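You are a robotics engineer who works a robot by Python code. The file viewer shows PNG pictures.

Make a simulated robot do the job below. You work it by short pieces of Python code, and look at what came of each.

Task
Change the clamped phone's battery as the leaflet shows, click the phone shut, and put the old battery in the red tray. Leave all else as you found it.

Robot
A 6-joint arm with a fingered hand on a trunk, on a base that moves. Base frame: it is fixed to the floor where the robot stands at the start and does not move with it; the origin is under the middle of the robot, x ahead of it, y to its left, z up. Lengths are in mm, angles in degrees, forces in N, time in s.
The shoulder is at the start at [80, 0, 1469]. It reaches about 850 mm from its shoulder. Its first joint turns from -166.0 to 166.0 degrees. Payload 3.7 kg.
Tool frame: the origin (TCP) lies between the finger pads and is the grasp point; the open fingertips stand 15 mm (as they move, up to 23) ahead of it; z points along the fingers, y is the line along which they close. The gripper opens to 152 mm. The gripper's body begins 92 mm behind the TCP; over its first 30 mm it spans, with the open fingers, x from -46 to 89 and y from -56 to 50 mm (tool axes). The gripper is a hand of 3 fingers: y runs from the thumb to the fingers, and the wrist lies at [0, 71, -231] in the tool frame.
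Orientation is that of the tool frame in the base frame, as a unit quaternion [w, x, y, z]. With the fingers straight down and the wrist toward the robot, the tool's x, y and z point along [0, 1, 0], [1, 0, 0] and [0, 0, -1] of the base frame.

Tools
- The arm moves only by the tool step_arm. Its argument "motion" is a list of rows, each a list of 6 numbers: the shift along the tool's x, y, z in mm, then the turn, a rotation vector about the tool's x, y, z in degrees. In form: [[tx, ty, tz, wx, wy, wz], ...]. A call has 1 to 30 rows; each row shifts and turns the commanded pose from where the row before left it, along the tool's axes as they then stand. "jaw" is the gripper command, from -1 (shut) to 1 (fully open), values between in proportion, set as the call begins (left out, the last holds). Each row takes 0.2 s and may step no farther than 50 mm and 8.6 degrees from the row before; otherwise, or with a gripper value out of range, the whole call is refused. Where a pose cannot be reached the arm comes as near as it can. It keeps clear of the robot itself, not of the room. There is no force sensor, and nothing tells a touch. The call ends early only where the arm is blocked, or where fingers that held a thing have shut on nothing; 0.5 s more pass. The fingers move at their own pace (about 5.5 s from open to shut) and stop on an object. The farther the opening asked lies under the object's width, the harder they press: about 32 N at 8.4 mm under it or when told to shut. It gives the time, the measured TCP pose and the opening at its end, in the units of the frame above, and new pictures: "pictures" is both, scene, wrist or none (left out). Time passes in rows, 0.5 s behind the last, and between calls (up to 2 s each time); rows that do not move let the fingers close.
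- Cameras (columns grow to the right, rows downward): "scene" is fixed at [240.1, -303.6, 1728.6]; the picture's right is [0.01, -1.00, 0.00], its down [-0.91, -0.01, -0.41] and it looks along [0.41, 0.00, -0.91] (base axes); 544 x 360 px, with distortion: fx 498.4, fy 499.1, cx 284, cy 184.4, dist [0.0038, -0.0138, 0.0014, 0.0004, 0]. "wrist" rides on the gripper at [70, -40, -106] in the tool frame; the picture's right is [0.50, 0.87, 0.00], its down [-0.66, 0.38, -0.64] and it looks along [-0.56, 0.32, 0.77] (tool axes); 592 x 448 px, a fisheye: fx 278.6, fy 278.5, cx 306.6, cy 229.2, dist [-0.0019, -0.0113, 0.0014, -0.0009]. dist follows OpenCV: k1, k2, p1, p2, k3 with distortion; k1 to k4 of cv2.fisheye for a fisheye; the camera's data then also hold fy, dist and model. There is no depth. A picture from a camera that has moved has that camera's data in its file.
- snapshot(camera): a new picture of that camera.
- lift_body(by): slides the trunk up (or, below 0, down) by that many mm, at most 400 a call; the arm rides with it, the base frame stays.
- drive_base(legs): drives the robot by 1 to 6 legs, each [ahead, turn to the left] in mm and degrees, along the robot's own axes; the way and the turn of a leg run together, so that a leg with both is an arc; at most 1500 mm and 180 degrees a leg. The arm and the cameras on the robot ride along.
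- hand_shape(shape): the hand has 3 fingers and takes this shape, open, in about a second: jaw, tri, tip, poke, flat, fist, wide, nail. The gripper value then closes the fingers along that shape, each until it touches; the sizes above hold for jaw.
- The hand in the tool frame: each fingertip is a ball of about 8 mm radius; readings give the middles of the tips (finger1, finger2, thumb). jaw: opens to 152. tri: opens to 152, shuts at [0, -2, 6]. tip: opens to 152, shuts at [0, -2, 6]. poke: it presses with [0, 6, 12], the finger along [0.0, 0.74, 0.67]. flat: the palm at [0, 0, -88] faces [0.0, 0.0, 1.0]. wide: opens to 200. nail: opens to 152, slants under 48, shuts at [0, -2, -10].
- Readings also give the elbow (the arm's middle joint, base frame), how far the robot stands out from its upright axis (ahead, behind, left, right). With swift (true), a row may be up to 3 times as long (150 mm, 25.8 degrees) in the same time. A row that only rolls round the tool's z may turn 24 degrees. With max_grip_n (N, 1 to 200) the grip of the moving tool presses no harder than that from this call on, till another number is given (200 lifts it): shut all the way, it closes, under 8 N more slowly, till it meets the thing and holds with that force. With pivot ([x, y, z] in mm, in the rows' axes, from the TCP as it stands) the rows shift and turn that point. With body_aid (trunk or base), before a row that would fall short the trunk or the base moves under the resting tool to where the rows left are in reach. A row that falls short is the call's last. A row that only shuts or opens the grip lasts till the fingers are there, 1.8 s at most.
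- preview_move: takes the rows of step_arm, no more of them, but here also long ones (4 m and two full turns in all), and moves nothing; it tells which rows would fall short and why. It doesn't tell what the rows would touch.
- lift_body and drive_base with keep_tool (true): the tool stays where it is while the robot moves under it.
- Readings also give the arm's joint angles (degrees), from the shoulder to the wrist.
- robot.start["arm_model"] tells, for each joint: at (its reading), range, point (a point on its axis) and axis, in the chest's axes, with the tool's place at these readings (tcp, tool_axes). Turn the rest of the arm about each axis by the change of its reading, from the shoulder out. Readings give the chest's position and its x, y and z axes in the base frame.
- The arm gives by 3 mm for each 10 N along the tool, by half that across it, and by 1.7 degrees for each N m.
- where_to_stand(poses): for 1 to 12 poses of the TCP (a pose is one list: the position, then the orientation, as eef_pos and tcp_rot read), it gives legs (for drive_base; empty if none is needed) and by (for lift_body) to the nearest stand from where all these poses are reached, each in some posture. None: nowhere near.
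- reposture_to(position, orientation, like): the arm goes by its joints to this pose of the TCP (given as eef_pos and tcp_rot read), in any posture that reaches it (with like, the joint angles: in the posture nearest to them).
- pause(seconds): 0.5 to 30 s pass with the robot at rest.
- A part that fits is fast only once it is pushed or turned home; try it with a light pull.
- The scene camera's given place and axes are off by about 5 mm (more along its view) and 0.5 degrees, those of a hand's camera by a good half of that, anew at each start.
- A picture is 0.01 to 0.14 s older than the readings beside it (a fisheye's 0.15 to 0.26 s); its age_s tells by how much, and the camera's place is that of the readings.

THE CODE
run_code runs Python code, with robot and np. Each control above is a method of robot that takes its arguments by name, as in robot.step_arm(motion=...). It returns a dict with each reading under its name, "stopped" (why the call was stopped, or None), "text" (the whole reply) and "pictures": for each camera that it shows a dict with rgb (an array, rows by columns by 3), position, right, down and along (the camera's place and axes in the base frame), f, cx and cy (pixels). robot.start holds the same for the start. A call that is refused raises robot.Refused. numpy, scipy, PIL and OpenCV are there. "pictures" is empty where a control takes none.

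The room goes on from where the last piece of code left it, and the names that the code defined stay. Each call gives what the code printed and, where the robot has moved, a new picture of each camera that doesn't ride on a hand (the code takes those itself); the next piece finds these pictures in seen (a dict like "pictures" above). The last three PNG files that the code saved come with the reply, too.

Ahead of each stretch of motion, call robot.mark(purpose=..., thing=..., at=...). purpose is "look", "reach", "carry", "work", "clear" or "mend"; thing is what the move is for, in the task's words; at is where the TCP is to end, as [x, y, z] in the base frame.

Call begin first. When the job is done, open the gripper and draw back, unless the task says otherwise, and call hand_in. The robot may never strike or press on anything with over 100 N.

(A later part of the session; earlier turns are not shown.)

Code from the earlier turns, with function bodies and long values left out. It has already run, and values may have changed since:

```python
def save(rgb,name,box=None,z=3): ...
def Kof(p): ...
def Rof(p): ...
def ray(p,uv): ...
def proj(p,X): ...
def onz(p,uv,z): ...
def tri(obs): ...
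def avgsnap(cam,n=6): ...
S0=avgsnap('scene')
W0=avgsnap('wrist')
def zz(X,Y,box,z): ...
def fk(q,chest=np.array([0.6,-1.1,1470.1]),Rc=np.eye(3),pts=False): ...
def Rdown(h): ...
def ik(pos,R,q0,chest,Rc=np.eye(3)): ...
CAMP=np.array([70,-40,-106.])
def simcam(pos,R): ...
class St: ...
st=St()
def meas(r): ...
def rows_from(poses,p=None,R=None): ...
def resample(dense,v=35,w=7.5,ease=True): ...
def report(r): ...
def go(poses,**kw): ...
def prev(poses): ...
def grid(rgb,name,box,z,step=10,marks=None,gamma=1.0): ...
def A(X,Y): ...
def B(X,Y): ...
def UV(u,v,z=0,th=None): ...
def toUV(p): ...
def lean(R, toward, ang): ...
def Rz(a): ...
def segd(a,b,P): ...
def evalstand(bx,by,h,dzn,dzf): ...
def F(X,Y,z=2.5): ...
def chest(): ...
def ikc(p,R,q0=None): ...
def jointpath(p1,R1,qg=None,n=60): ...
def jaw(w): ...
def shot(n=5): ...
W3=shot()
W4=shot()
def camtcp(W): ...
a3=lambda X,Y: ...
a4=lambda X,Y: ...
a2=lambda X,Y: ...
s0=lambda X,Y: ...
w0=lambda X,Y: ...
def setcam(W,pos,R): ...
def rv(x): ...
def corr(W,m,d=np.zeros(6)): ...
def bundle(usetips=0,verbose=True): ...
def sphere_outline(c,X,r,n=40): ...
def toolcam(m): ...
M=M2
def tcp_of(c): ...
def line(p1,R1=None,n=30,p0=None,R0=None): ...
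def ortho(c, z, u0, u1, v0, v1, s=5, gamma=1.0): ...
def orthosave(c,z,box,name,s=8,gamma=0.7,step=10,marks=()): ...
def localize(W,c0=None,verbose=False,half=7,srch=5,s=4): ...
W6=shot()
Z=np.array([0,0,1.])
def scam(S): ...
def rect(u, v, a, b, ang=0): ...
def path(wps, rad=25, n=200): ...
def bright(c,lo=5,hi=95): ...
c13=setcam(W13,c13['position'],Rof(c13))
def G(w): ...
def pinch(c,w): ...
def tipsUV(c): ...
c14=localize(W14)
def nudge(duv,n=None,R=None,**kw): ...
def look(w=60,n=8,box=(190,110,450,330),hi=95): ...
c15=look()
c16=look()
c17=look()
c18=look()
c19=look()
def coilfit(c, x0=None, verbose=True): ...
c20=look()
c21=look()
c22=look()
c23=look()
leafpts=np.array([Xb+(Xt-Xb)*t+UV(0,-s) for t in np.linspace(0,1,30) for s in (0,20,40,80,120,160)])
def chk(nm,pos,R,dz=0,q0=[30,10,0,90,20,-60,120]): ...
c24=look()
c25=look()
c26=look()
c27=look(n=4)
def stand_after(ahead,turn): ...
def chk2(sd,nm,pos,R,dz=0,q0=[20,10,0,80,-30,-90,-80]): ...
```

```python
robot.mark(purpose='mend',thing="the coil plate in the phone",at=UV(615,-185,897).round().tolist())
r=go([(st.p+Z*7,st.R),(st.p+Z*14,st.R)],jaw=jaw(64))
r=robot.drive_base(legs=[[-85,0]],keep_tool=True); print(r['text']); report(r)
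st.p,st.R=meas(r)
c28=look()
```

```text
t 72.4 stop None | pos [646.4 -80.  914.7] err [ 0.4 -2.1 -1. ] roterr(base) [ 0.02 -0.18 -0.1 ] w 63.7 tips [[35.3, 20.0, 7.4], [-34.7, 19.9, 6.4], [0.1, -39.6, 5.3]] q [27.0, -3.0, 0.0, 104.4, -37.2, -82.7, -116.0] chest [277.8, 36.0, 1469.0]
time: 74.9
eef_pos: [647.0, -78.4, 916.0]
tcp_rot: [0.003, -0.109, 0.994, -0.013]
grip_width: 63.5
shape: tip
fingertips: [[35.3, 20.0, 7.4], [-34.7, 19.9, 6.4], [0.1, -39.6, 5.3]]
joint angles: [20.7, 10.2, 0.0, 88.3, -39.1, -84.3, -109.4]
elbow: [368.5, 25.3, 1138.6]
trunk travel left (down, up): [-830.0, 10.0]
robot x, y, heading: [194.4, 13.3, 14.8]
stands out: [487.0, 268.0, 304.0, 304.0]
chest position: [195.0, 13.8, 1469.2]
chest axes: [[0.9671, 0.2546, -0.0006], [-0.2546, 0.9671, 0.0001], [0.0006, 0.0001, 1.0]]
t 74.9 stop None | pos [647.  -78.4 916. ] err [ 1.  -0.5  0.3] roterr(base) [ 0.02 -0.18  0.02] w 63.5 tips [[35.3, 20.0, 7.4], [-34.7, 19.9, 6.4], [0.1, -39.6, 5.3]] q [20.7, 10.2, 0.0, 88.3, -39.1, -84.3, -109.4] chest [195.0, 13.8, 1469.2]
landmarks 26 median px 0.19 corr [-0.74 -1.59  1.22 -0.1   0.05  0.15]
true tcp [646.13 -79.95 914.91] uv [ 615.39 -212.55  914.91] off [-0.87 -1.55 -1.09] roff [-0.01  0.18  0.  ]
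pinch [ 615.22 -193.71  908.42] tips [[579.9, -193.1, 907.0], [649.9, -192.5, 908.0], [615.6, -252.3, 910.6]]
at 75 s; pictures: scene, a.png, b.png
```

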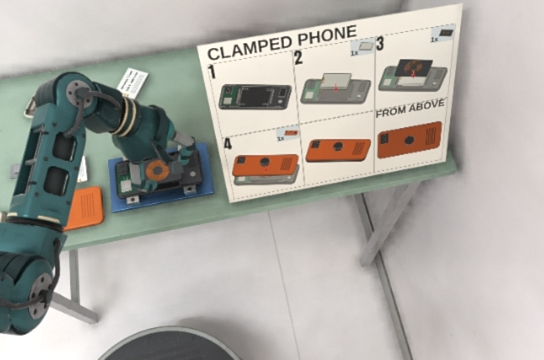

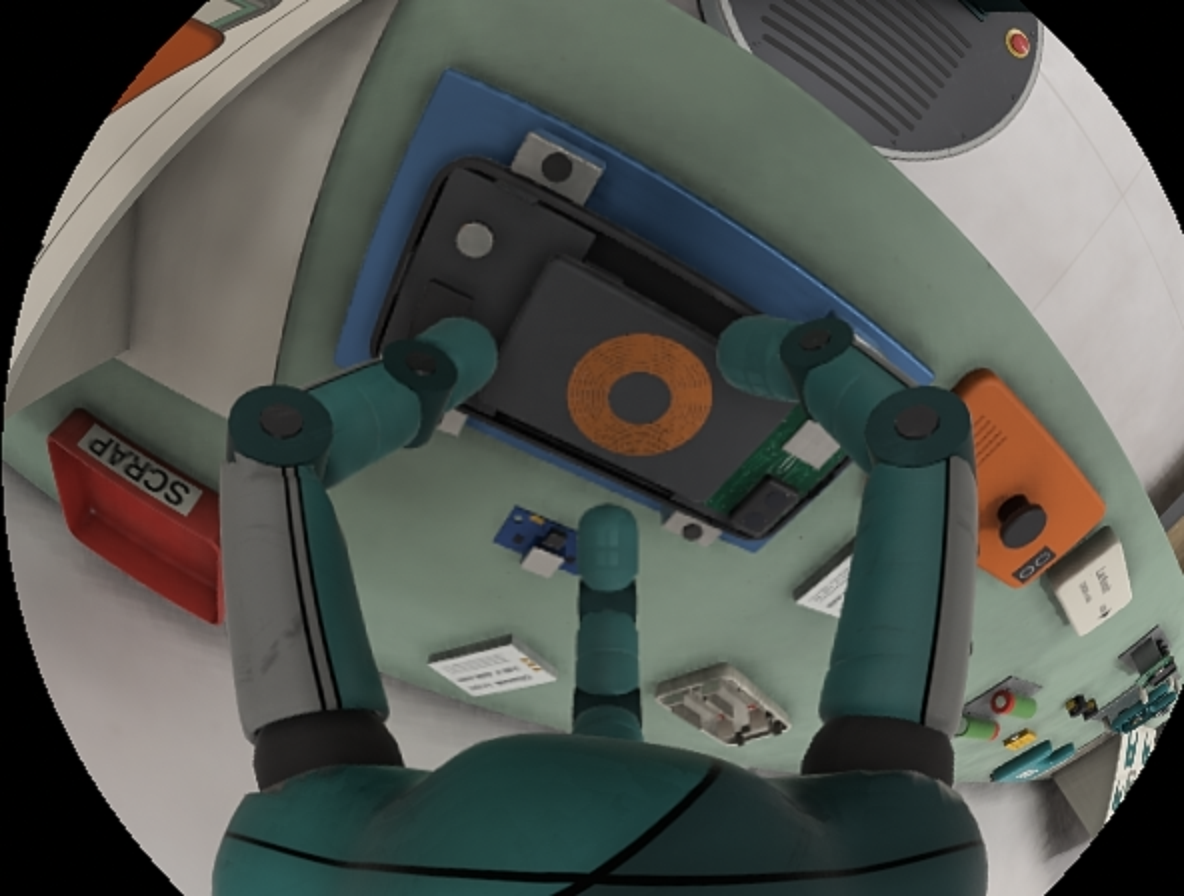

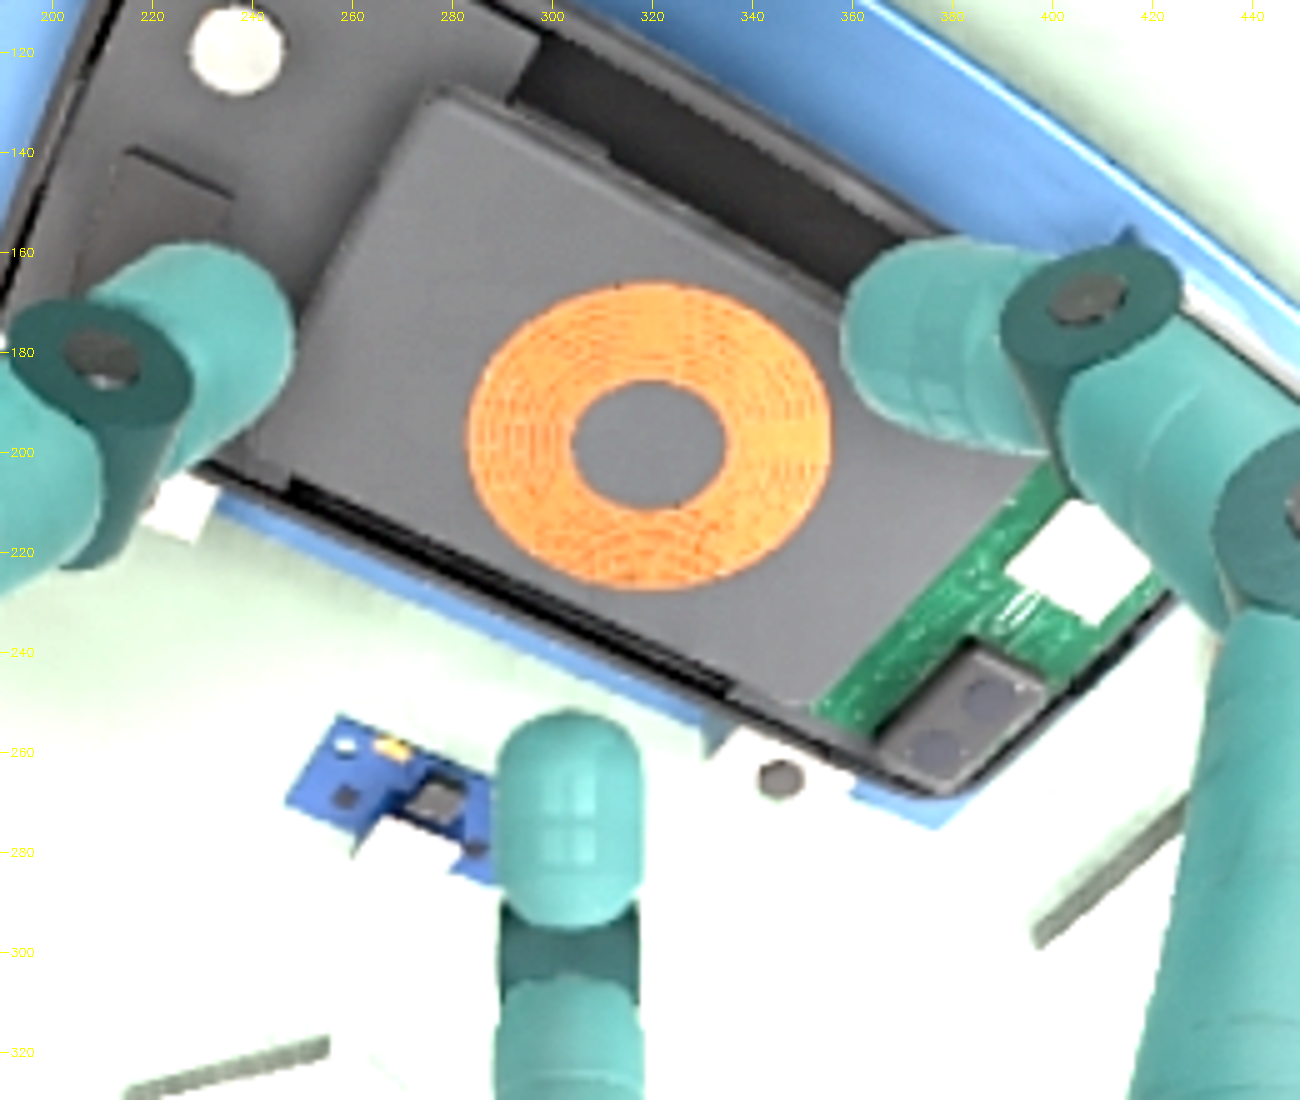

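```python
def G(w): r_=w/2+8; return np.array([-0.433*r_,-0.25*r_,6.])
def RA(h=42.5,t=8): return lean(Rdown(h),h+240,t)
st.off=np.array([-0.8,-1.5,0.5])
tgt=UV(615.25,-202.7,896)-RA()@G(58)
poses=resample(line(tgt-st.off,RA()),w=8); prev(poses); print(ikc(tgt,RA()))
r=go(poses,jaw=jaw(62)); c29=look(58,box=(160,110,420,330)); coilfit(c29)
```

```text
every row is in reach
fingertips at the last pose, as now bent (base frame): [[631.0, -12.0, 902.0], [679.0, -63.0, 894.0], [611.0, -77.0, 894.0]]
(array([  24.39,   24.29,    0.  ,   65.22,  -26.63, -115.  ,  -60.91]), np.float64(3.980738623969588))
t 77.2 stop None | pos [639.6 -53.5 904.3] err [-1.4 -1.7  0.3] roterr(base) [-0.21 -0.26  1.19] w 61.9 tips [[34.3, 19.9, 6.9], [-33.2, 20.2, 6.3], [0.1, -39.6, 6.2]] q [23.9, 23.8, 0.0, 66.2, -27.3, -115.2, -61.6] chest [194.1, 11.9, 1470.0]
landmarks 33 median px 0.27 corr [ 0.1  -1.53  0.62  0.07  0.11  0.22]
true tcp [640.38 -54.23 902.47] uv [ 615.11 -186.18  902.47] off [-0.59 -2.44 -1.55] roff [-0.16 -0.12  1.47]
pinch [ 615.72 -203.68  894.01] tips [[613.8, -146.0, 901.0], [649.8, -202.6, 893.7], [581.4, -206.0, 893.6]]
coil u,v,z,tilt [ 615.83 -202.33  889.73   -0.13   -0.  ] n 180 rms 0.06
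at 77 s; pictures: scene, a.png, b.png
```

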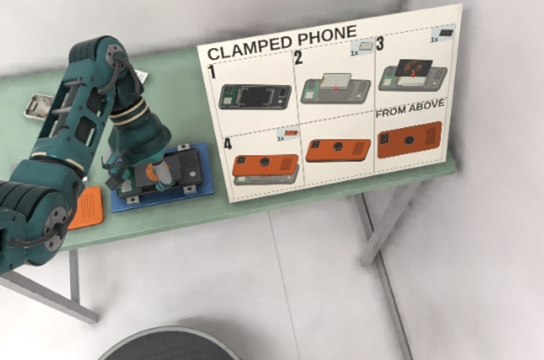

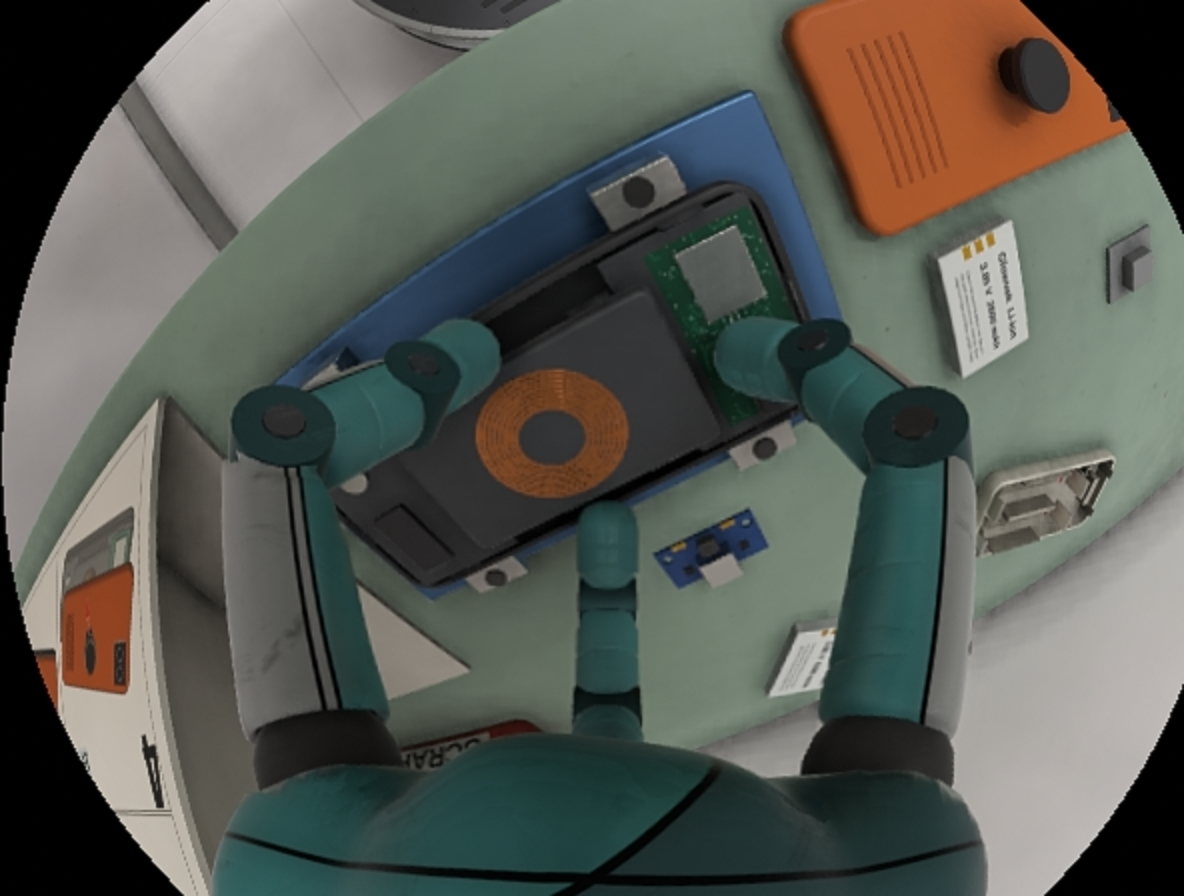

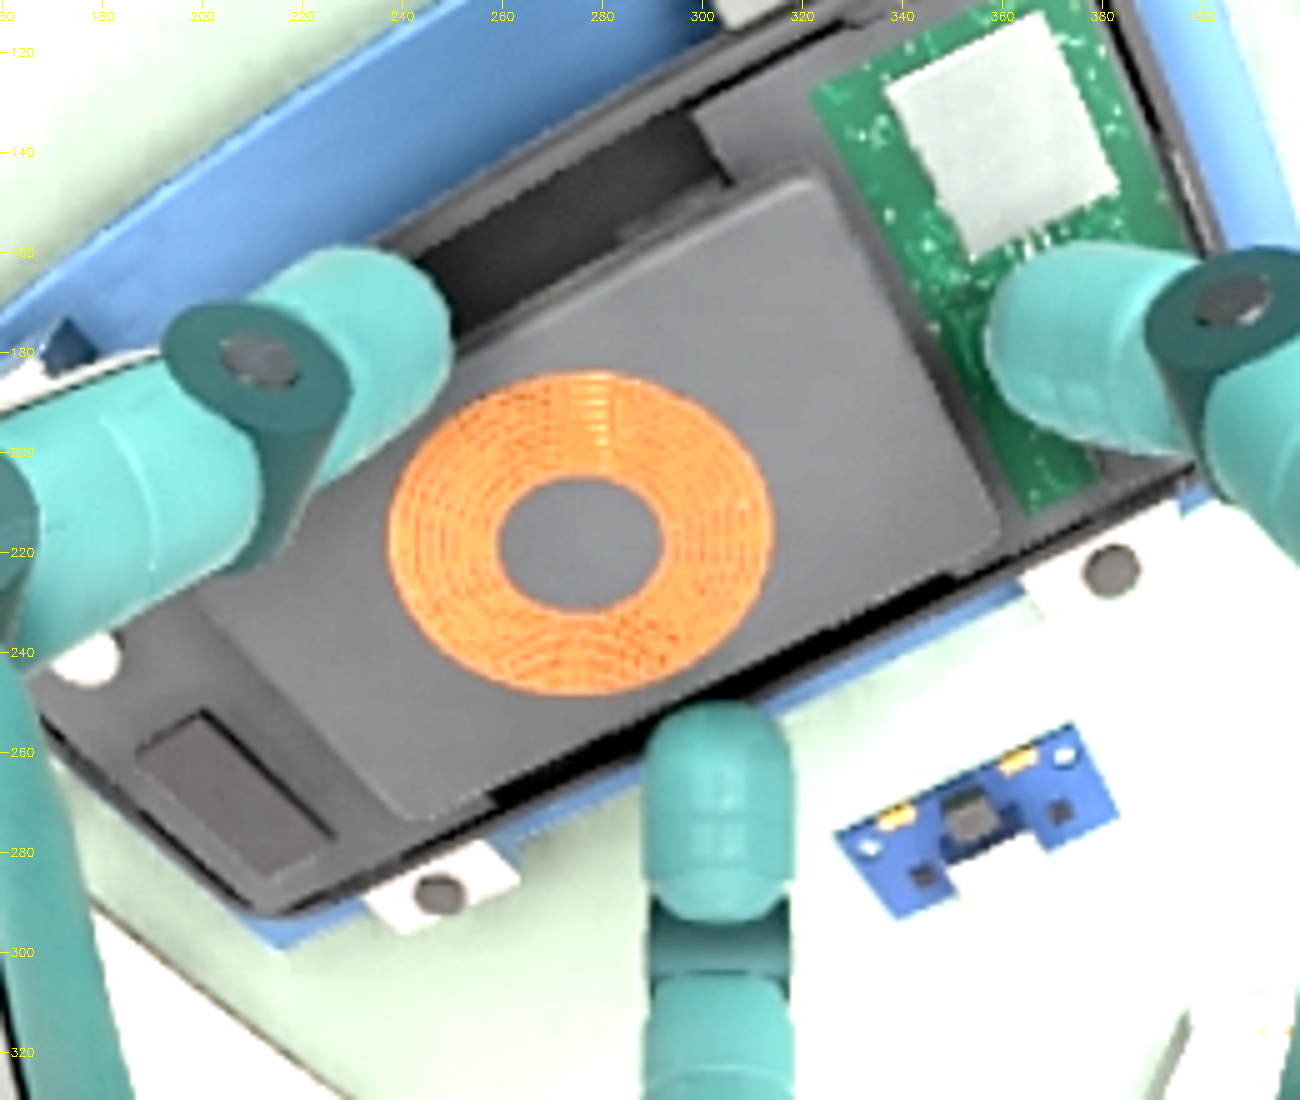

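```python
BOX=(160,110,420,330)
def gopinch(uvz,R,w,n=2,**kw):
    return go(line(UV(*uvz)-R@G(w)-st.off,R,n+1)[1:],**kw)
st.off=np.array([-0.4,-2.0,1.5])
r=gopinch((615.7,-202.4,889.6),RA(47),58,jaw=jaw(59)); c30=look(58,4,BOX); coilfit(c30)
r=go([(st.p,st.R)]*6,jaw=jaw(44)); c31=look(58,4,BOX); coilfit(c31)
```

```text
t 78.0 stop None | pos [639.7 -53.7 898.9] err [ 0.1 -2.5  2.3] roterr(base) [-0.7   0.14  1.36] w 57.8 tips [[26.7, 16.0, 5.0], [-32.4, 18.1, 5.1], [-0.1, -36.1, 5.2]] q [23.0, 23.7, 0.0, 65.2, -29.1, -112.9, -64.7] chest [192.9, 13.1, 1470.7]
landmarks 38 median px 0.23 corr [ 0.03 -0.28 -0.03  0.15 -0.13 -0.03]
true tcp [639.19 -53.69 898.97] uv [ 614.06 -185.41  898.97] off [-0.42 -2.44  2.35] roff [-0.51 -0.07  1.21]
pinch [ 615.95 -202.87  890.61] tips [[611.2, -154.0, 898.1], [647.7, -200.0, 891.4], [584.9, -206.0, 891.5]]
coil u,v,z,tilt [ 616.39 -202.    889.23    0.04   -0.44] n 174 rms 0.07
t 79.3 stop None | pos [639.6 -53.9 899. ] err [-0.  -2.7  2.4] roterr(base) [-0.76  0.3   1.22] w 56.3 tips [[24.7, 13.9, 4.4], [-31.2, 18.4, 5.6], [-0.1, -36.1, 5.2]] q [23.0, 23.8, 0.0, 65.2, -29.2, -113.0, -64.6] chest [193.2, 12.9, 1470.6]
landmarks 35 median px 0.22 corr [-1.53 -0.42 -0.35  0.15  0.   -0.02]
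true tcp [639.04 -54.11 898.86] uv [ 613.82 -185.79  898.86] off [-0.58 -2.87  2.25] roff [-0.7   0.24  1.2 ]
pinch [ 615.66 -203.27  890.53] tips [[610.4, -157.3, 898.2], [646.9, -199.2, 890.8], [584.6, -206.4, 891.6]]
coil u,v,z,tilt [ 615.61 -202.54  888.56   -0.08   -0.31] n 171 rms 0.07
at 79 s; pictures: scene, a.png, b.png
```

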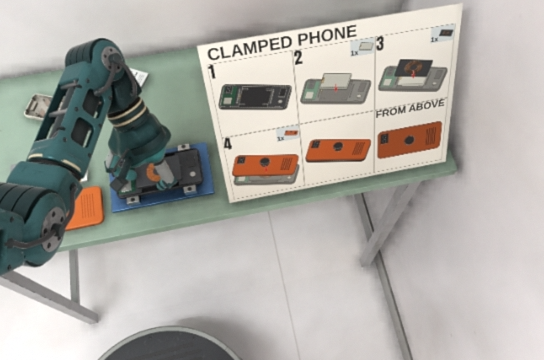

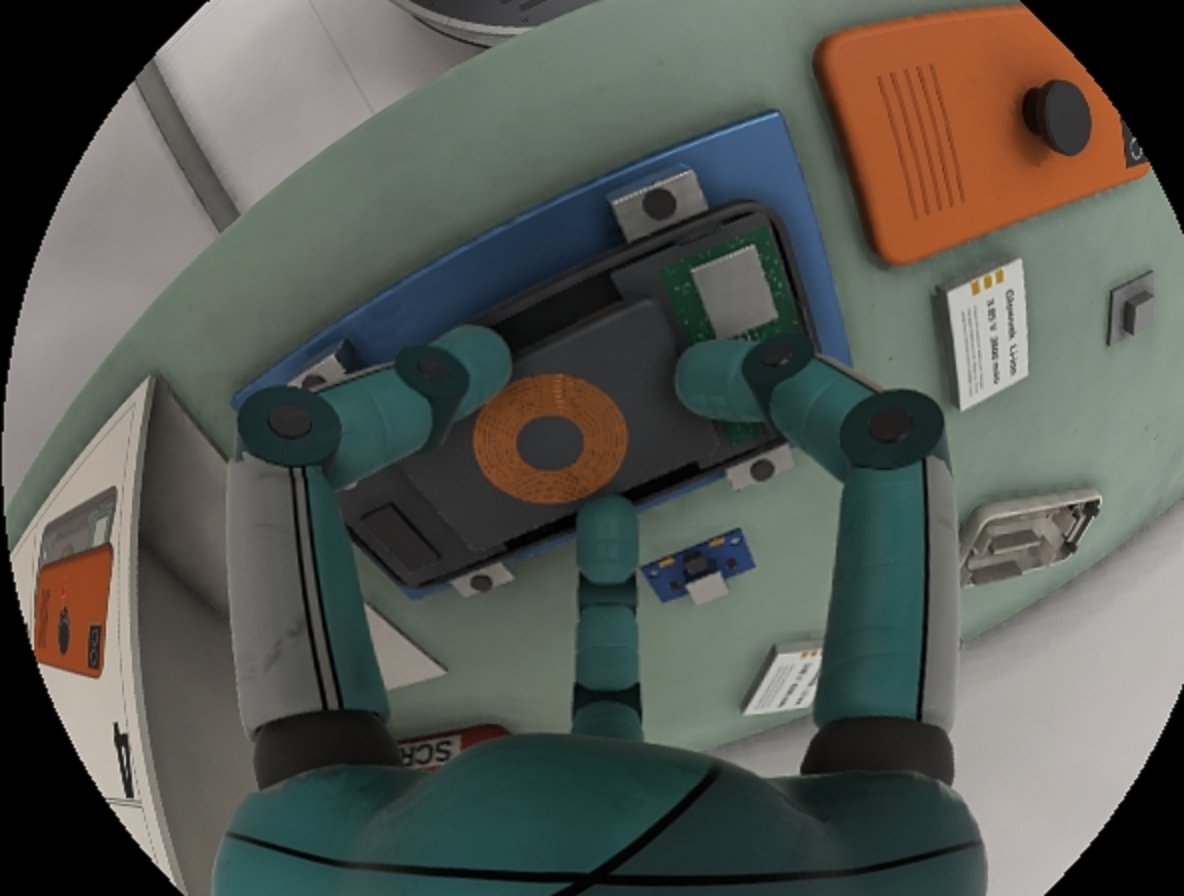

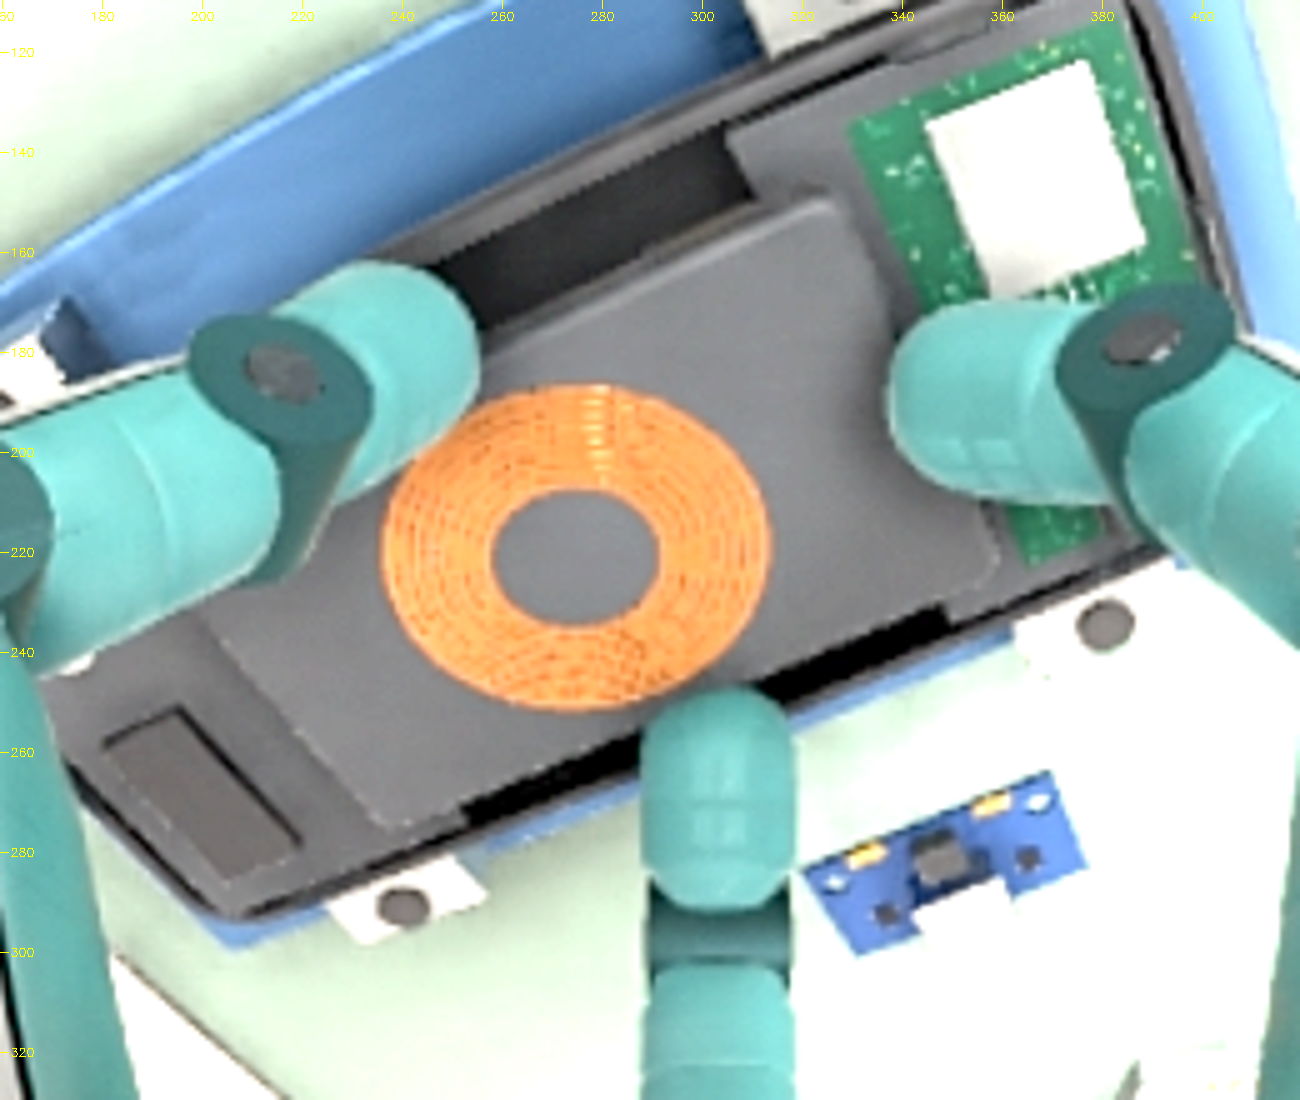

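```python
coil_pick=(st.p.copy(),st.R.copy())
robot.mark(purpose='work',thing="lift the coil plate out of the phone",at=(c31['tcp']+12*Z).round().tolist())
r=go([(st.p+Z*h,st.R) for h in (3,6)]); c32=look(58,4,BOX); coilfit(c32)
```

```text
t 80.2 stop None | pos [639.2 -52.9 903.1] err [-0.4 -1.7  0.5] roterr(base) [-0.46 -0.2   1.44] w 52.8 tips [[24.3, 12.9, 3.7], [-28.9, 15.6, 5.0], [0.3, -35.6, 6.9]] q [23.2, 23.2, 0.0, 67.0, -29.0, -113.6, -65.4] chest [194.3, 12.7, 1469.7]
landmarks 39 median px 0.24 corr [ 0.33 -0.63 -0.25 -0.03  0.07  0.02]
true tcp [639.29 -53.45 901.34] uv [ 614.2  -185.2   901.34] off [-0.33 -2.21 -1.28] roff [-0.31 -0.07  1.38]
pinch [ 616.15 -202.62  892.92] tips [[610.1, -157.7, 901.3], [643.8, -198.4, 894.1], [585.2, -205.0, 892.2]]
coil u,v,z,tilt [ 615.6  -202.58  888.56    0.1    -0.3 ] n 168 rms 0.08
at 80 s; pictures: scene, a.png, b.png
```

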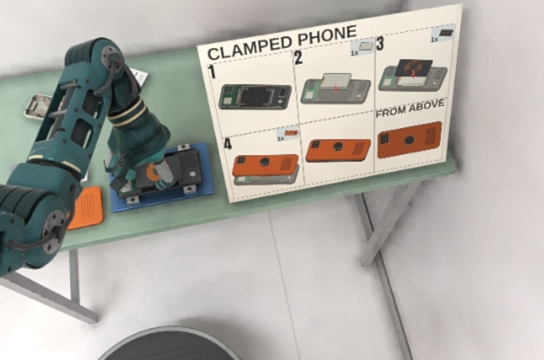

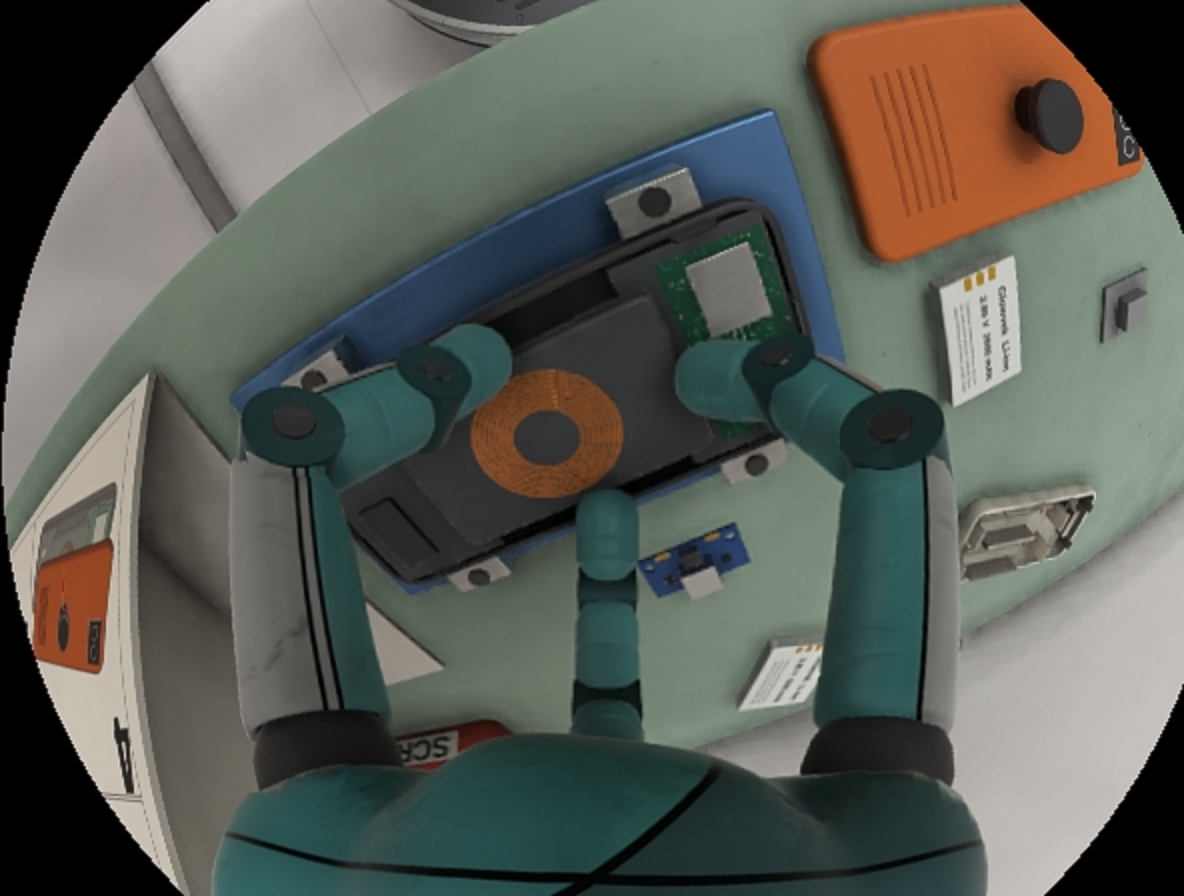

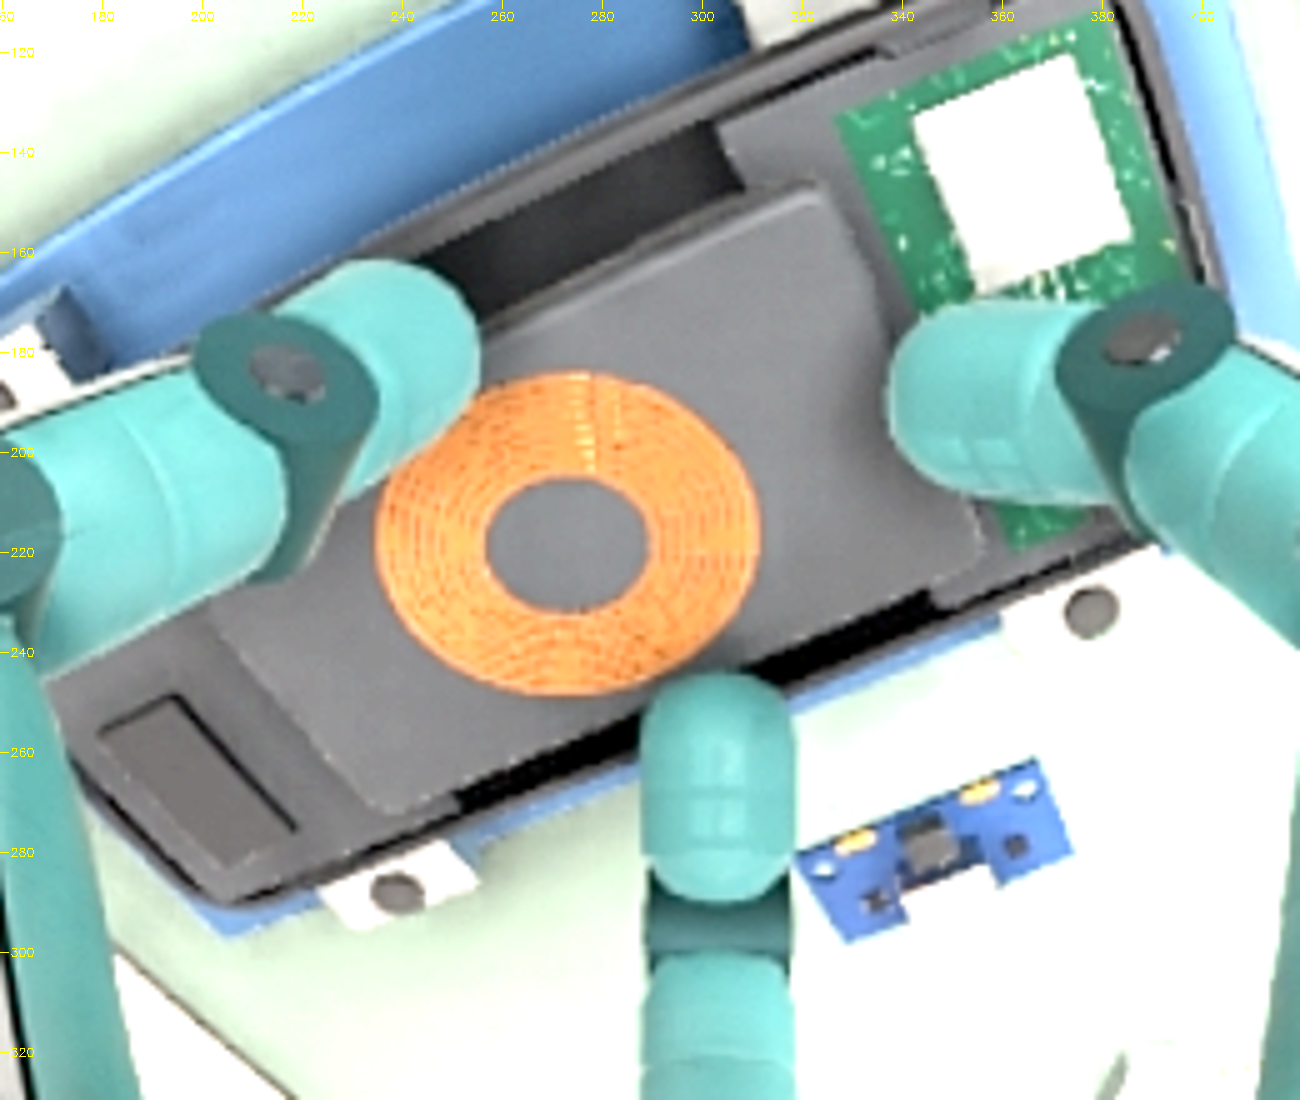

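```python
robot.mark(purpose='mend',thing="the coil plate in the phone",at=c31['tcp'].round().tolist())
st.R=rv([-0.2,-0.05,1.35])@st.R   # the command was re-based at the joint limit
st.off=np.array([-0.4,-2.3,1.5])
r=go([(st.p,st.R)],jaw=jaw(61.5))
r=gopinch((615.5,-202.6,888.4),RA(46),58,3); c33=look(58,4,BOX); coilfit(c33)
```

```text
t 81.2 stop None | pos [639.1 -51.5 901.2] err [-0.5 -0.3 -1.4] roterr(base) [-0.   -0.13  0.09] w 62.0 tips [[32.5, 18.7, 6.1], [-34.3, 20.4, 6.1], [0.6, -39.4, 6.0]] q [23.2, 23.1, 0.0, 67.0, -28.9, -113.6, -65.5] chest [195.1, 14.3, 1469.1]
t 82.3 stop None | pos [639.3 -51.1 899.9] err [-0.5 -0.   4.5] roterr(base) [-0.55 -0.15  0.12] w 61.3 tips [[32.5, 18.7, 6.1], [-32.9, 19.0, 6.3], [0.2, -39.3, 5.9]] q [23.4, 23.8, 0.0, 65.3, -28.3, -113.8, -62.9] chest [192.4, 12.3, 1470.2]
landmarks 33 median px 0.24 corr [ 0.9  -0.72  0.3  -0.01 -0.04  0.27]
true tcp [639.63 -54.36 899.75] uv [ 614.35 -186.16  899.75] off [-0.13 -3.27  4.33] roff [-0.48 -0.17  0.28]
pinch [ 615.66 -203.67  891.39] tips [[611.5, -148.3, 898.6], [648.5, -201.7, 891.0], [581.7, -207.2, 891.3]]
coil u,v,z,tilt [ 615.63 -202.52  888.54   -0.15   -0.04] n 179 rms 0.07
at 82 s; pictures: scene, a.png, b.png
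```

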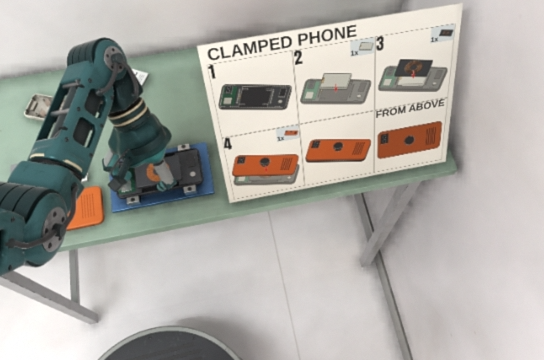

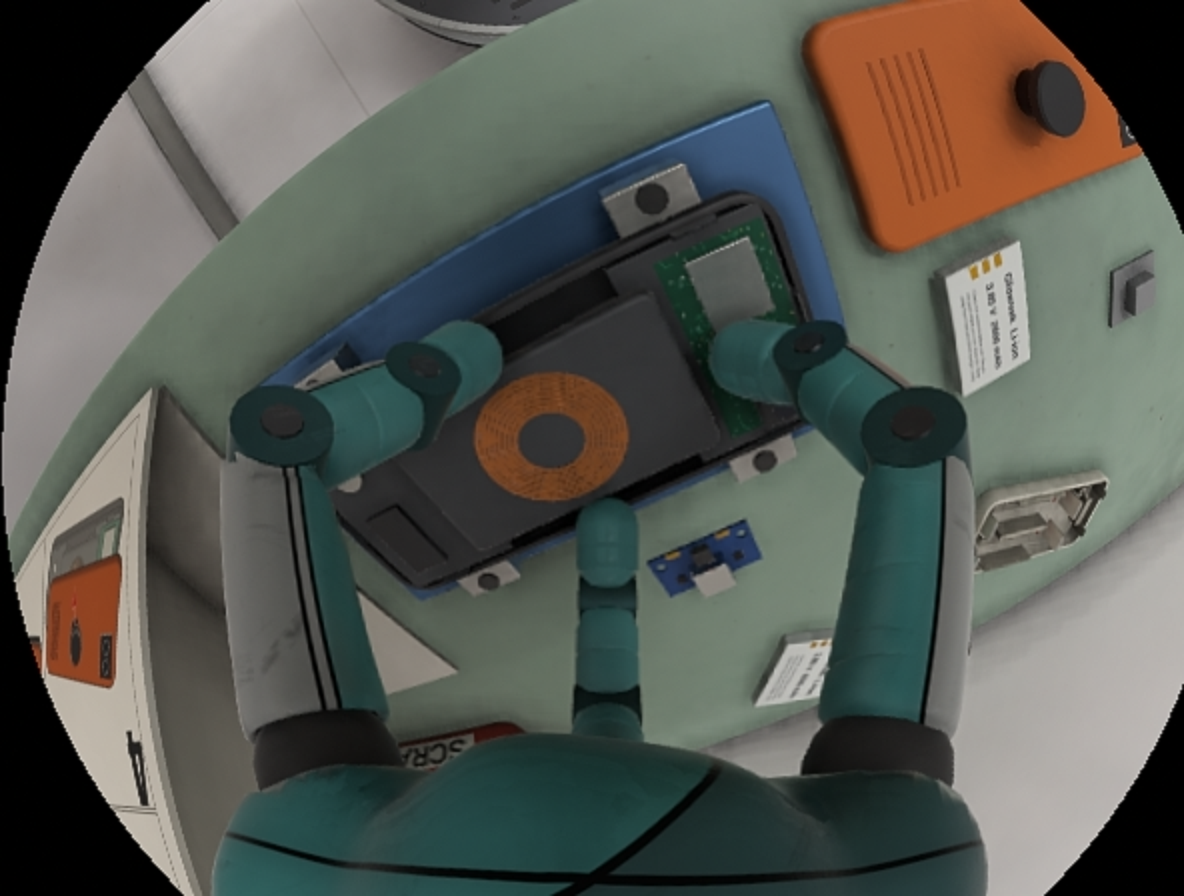

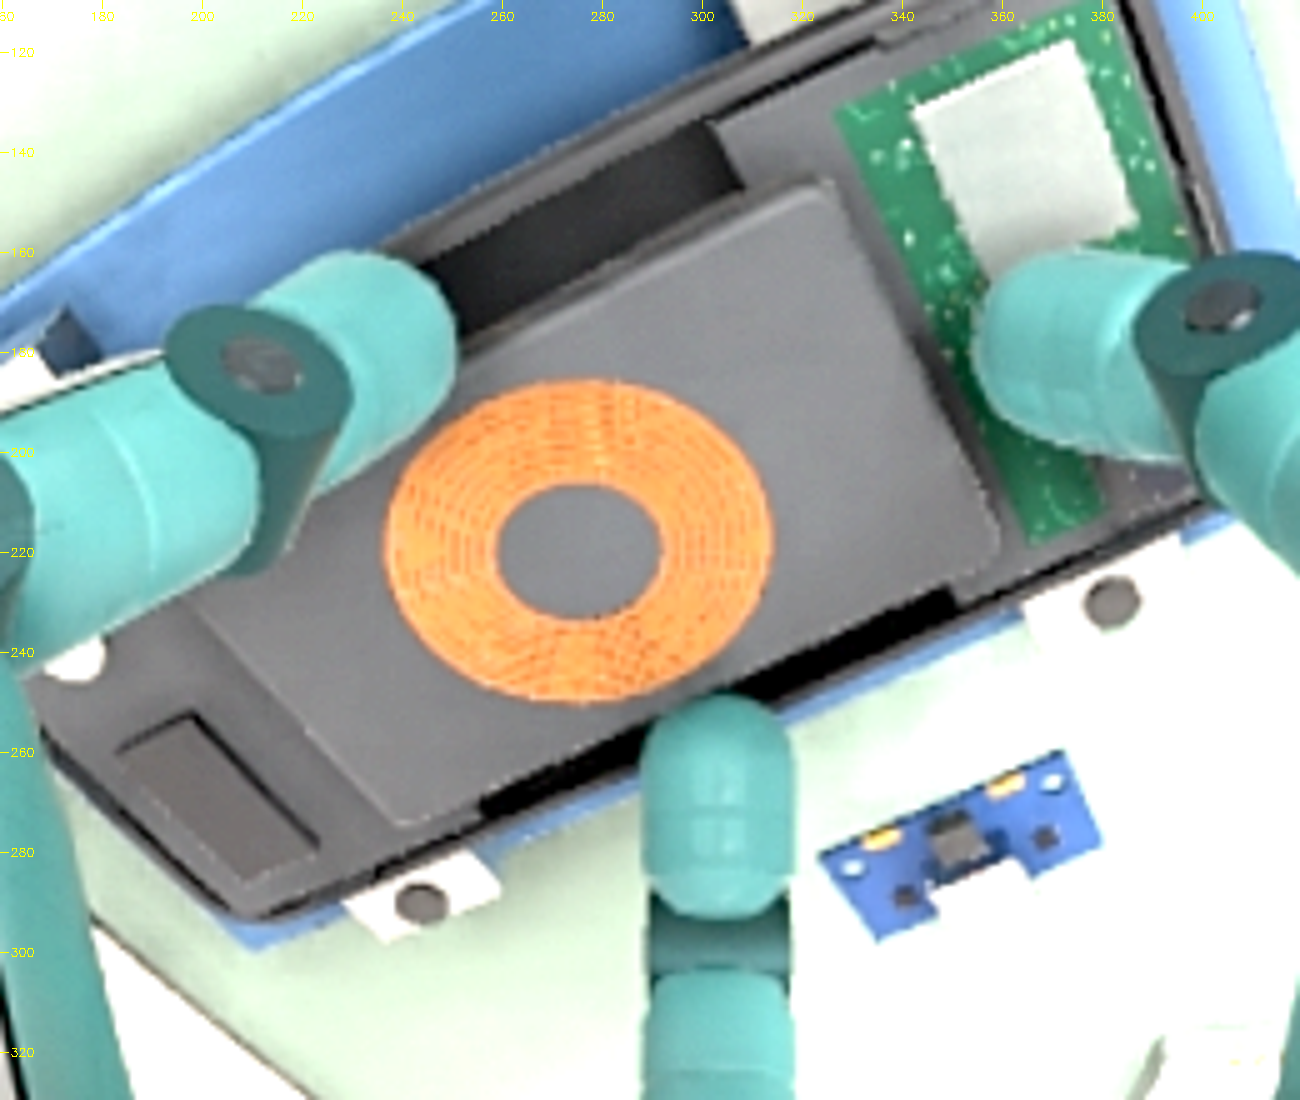

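```python
tc=toolcam(M)
def inplane(uv,finger,lat):
    a={'t':-90,'f1':30}[finger]; e=np.array([np.cos(np.radians(a)),np.sin(np.radians(a)),0]); n=np.cross(Z,e)*(1 if finger=='t' else -1)
    o,d=ray(tc,uv); P=o+d*(lat-o@n)/(d@n); return np.array([P@e,P[2]]).round(1)
def tipr(t): return np.array([np.hypot(t[0],t[1]),t[2]]).round(1)
for nm,W,dt,pt_,df,pf in [('nail41',W4,a4(375,718),a4(93,842),a4(1155,730),F(1182,524)),('nail61',W3,a3(272,730),F(307,523),a3(1142,686),F(1190,523)),('tip61',c33,zz(262,364,BOX,5),F(282,421,2),zz(1222,305,BOX,5),F(912,422,2)),('jaw152',W0,F(277,303,2),F(247,420,2),F(934,303,2),F(966,421,2)),('nail20',W6,F(566,476),F(377,528),F(938,476),F(1121,528))]:
    for f,dd,pp,i in (('t',dt,pt_,2),('f1',df,pf,0)):
        D=inplane(dd,f,8.5); P=inplane(pp,f,9.5); T=tipr(W['r']['fingertips'][i] if 'r' in W else robot.start['fingertips'][i])
        print(nm,f,'PIP',P,'DIP',D,'tip',T,'len',np.linalg.norm(D-P).round(1),np.linalg.norm(T-D).round(1),'slant',np.degrees(np.arctan2(D[0]-T[0],T[1]-D[1])).round())
for n_,c in dict(c13=c13,c14=c14,c15=c15,c16=c16,c17=c17,c18=c18,c19=c19,c20=c20,c21=c21,c22=c22,c23=c23,c24=c24,c25=c25,c26=c26,c27=c27,c28=c28,c29=c29,c30=c30,c31=c31,c32=c32,c33=c33).items():
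    print(n_,c['r']['chest axes'][2],c['r']['chest position'],(c['tcp']-c['cmd'][0])[2].round(2))
S2=scam(avgsnap('scene',10)); grid(S2['rgb'],'a.png',(100,130,220,220),10,gamma=0.6)
grid(S0['rgb'],'b.png',(120,305,190,355),16,gamma=0.8)
orthosave(bright(c29,10,90),888.5,(570,660,-255,-125),'c.png',11,0.9)
```

```text
nail41 t PIP [ 65.5 -48.7] DIP [ 50.3 -16.9] tip [29.2 -8.9] len 35.2 22.6 slant 69.0
nail41 f1 PIP [ 65.8 -48.1] DIP [ 48.2 -17.5] tip [ 28.6 -10.3] len 35.3 20.9 slant 70.0
nail61 t PIP [ 68.7 -50. ] DIP [ 51.6 -20.3] tip [40.  -0.1] len 34.3 23.3 slant 30.0
nail61 f1 PIP [ 66.7 -48.5] DIP [ 56.4 -15.2] tip [39.7 -0.7] len 34.9 22.1 slant 49.0
tip61 t PIP [ 63.3 -47.3] DIP [ 46.5 -16.6] tip [39.3  5.9] len 35.0 23.6 slant 18.0
tip61 f1 PIP [ 60.8 -45.7] DIP [ 52.5 -11.6] tip [37.5  6.1] len 35.1 23.2 slant 40.0
jaw152 t PIP [ 68.3 -50.2] DIP [ 80.6 -17.5] tip [84.   5.9] len 34.9 23.6 slant -8.0
jaw152 f1 PIP [ 68.4 -50.2] DIP [ 79.7 -16.8] tip [84.3  5.4] len 35.3 22.7 slant -12.0
nail20 t PIP [ 60.4 -45.7] DIP [ 40.  -17.4] tip [ 18.7 -10.9] len 34.9 22.3 slant 73.0
nail20 f1 PIP [ 58.6 -44.4] DIP [ 38.2 -15.9] tip [ 16.  -10.5] len 35.0 22.8 slant 76.0
c13 [-0.0002, 0.0002, 1.0] [276.4, 34.9, 1469.8] 0.4
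c14 [0.0, 0.0, 1.0] [276.6, 34.7, 1469.8] 2.63
c15 [-0.0008, 0.0003, 1.0] [277.3, 34.7, 1469.4] 3.69
c16 [-0.0004, 0.0003, 1.0] [276.8, 36.2, 1469.1] 1.54
c17 [0.0002, 0.0, 1.0] [277.0, 34.7, 1468.2] -0.36
c18 [-0.0013, 0.0006, 1.0] [275.0, 36.3, 1469.4] 4.5
c19 [-0.0009, 0.0006, 1.0] [275.5, 36.3, 1469.3] 2.35
c20 [0.0, 0.0002, 1.0] [277.1, 35.0, 1468.2] -0.44
c21 [-0.0008, 0.0002, 1.0] [276.2, 35.3, 1469.9] 2.67
c22 [-0.0004, 0.0, 1.0] [276.7, 35.0, 1469.8] 1.92
c23 [0.0, 0.0, 1.0] [277.5, 36.2, 1469.3] 0.86
c24 [-0.0001, 0.0, 1.0] [277.4, 36.1, 1469.4] -0.12
c25 [-0.0011, 0.0003, 1.0] [276.1, 36.1, 1469.5] 2.71
c26 [-0.0006, -0.0003, 1.0] [277.0, 34.6, 1469.6] 1.9
c27 [0.0001, -0.0004, 1.0] [278.0, 35.6, 1468.9] -0.7
c28 [0.0006, 0.0001, 1.0] [195.0, 13.8, 1469.2] -1.09
c29 [0.0, 0.0, 1.0] [194.1, 11.9, 1470.0] -1.55
c30 [-0.0016, 0.0001, 1.0] [192.9, 13.1, 1470.7] 2.35
c31 [-0.0014, -0.0001, 1.0] [193.2, 12.9, 1470.6] 2.25
c32 [-0.0004, -0.0002, 1.0] [194.3, 12.7, 1469.7] -1.28
c33 [-0.0012, -0.0003, 1.0] [192.4, 12.3, 1470.2] 4.33
at 82 s; pictures: a.png, b.png, c.png
```

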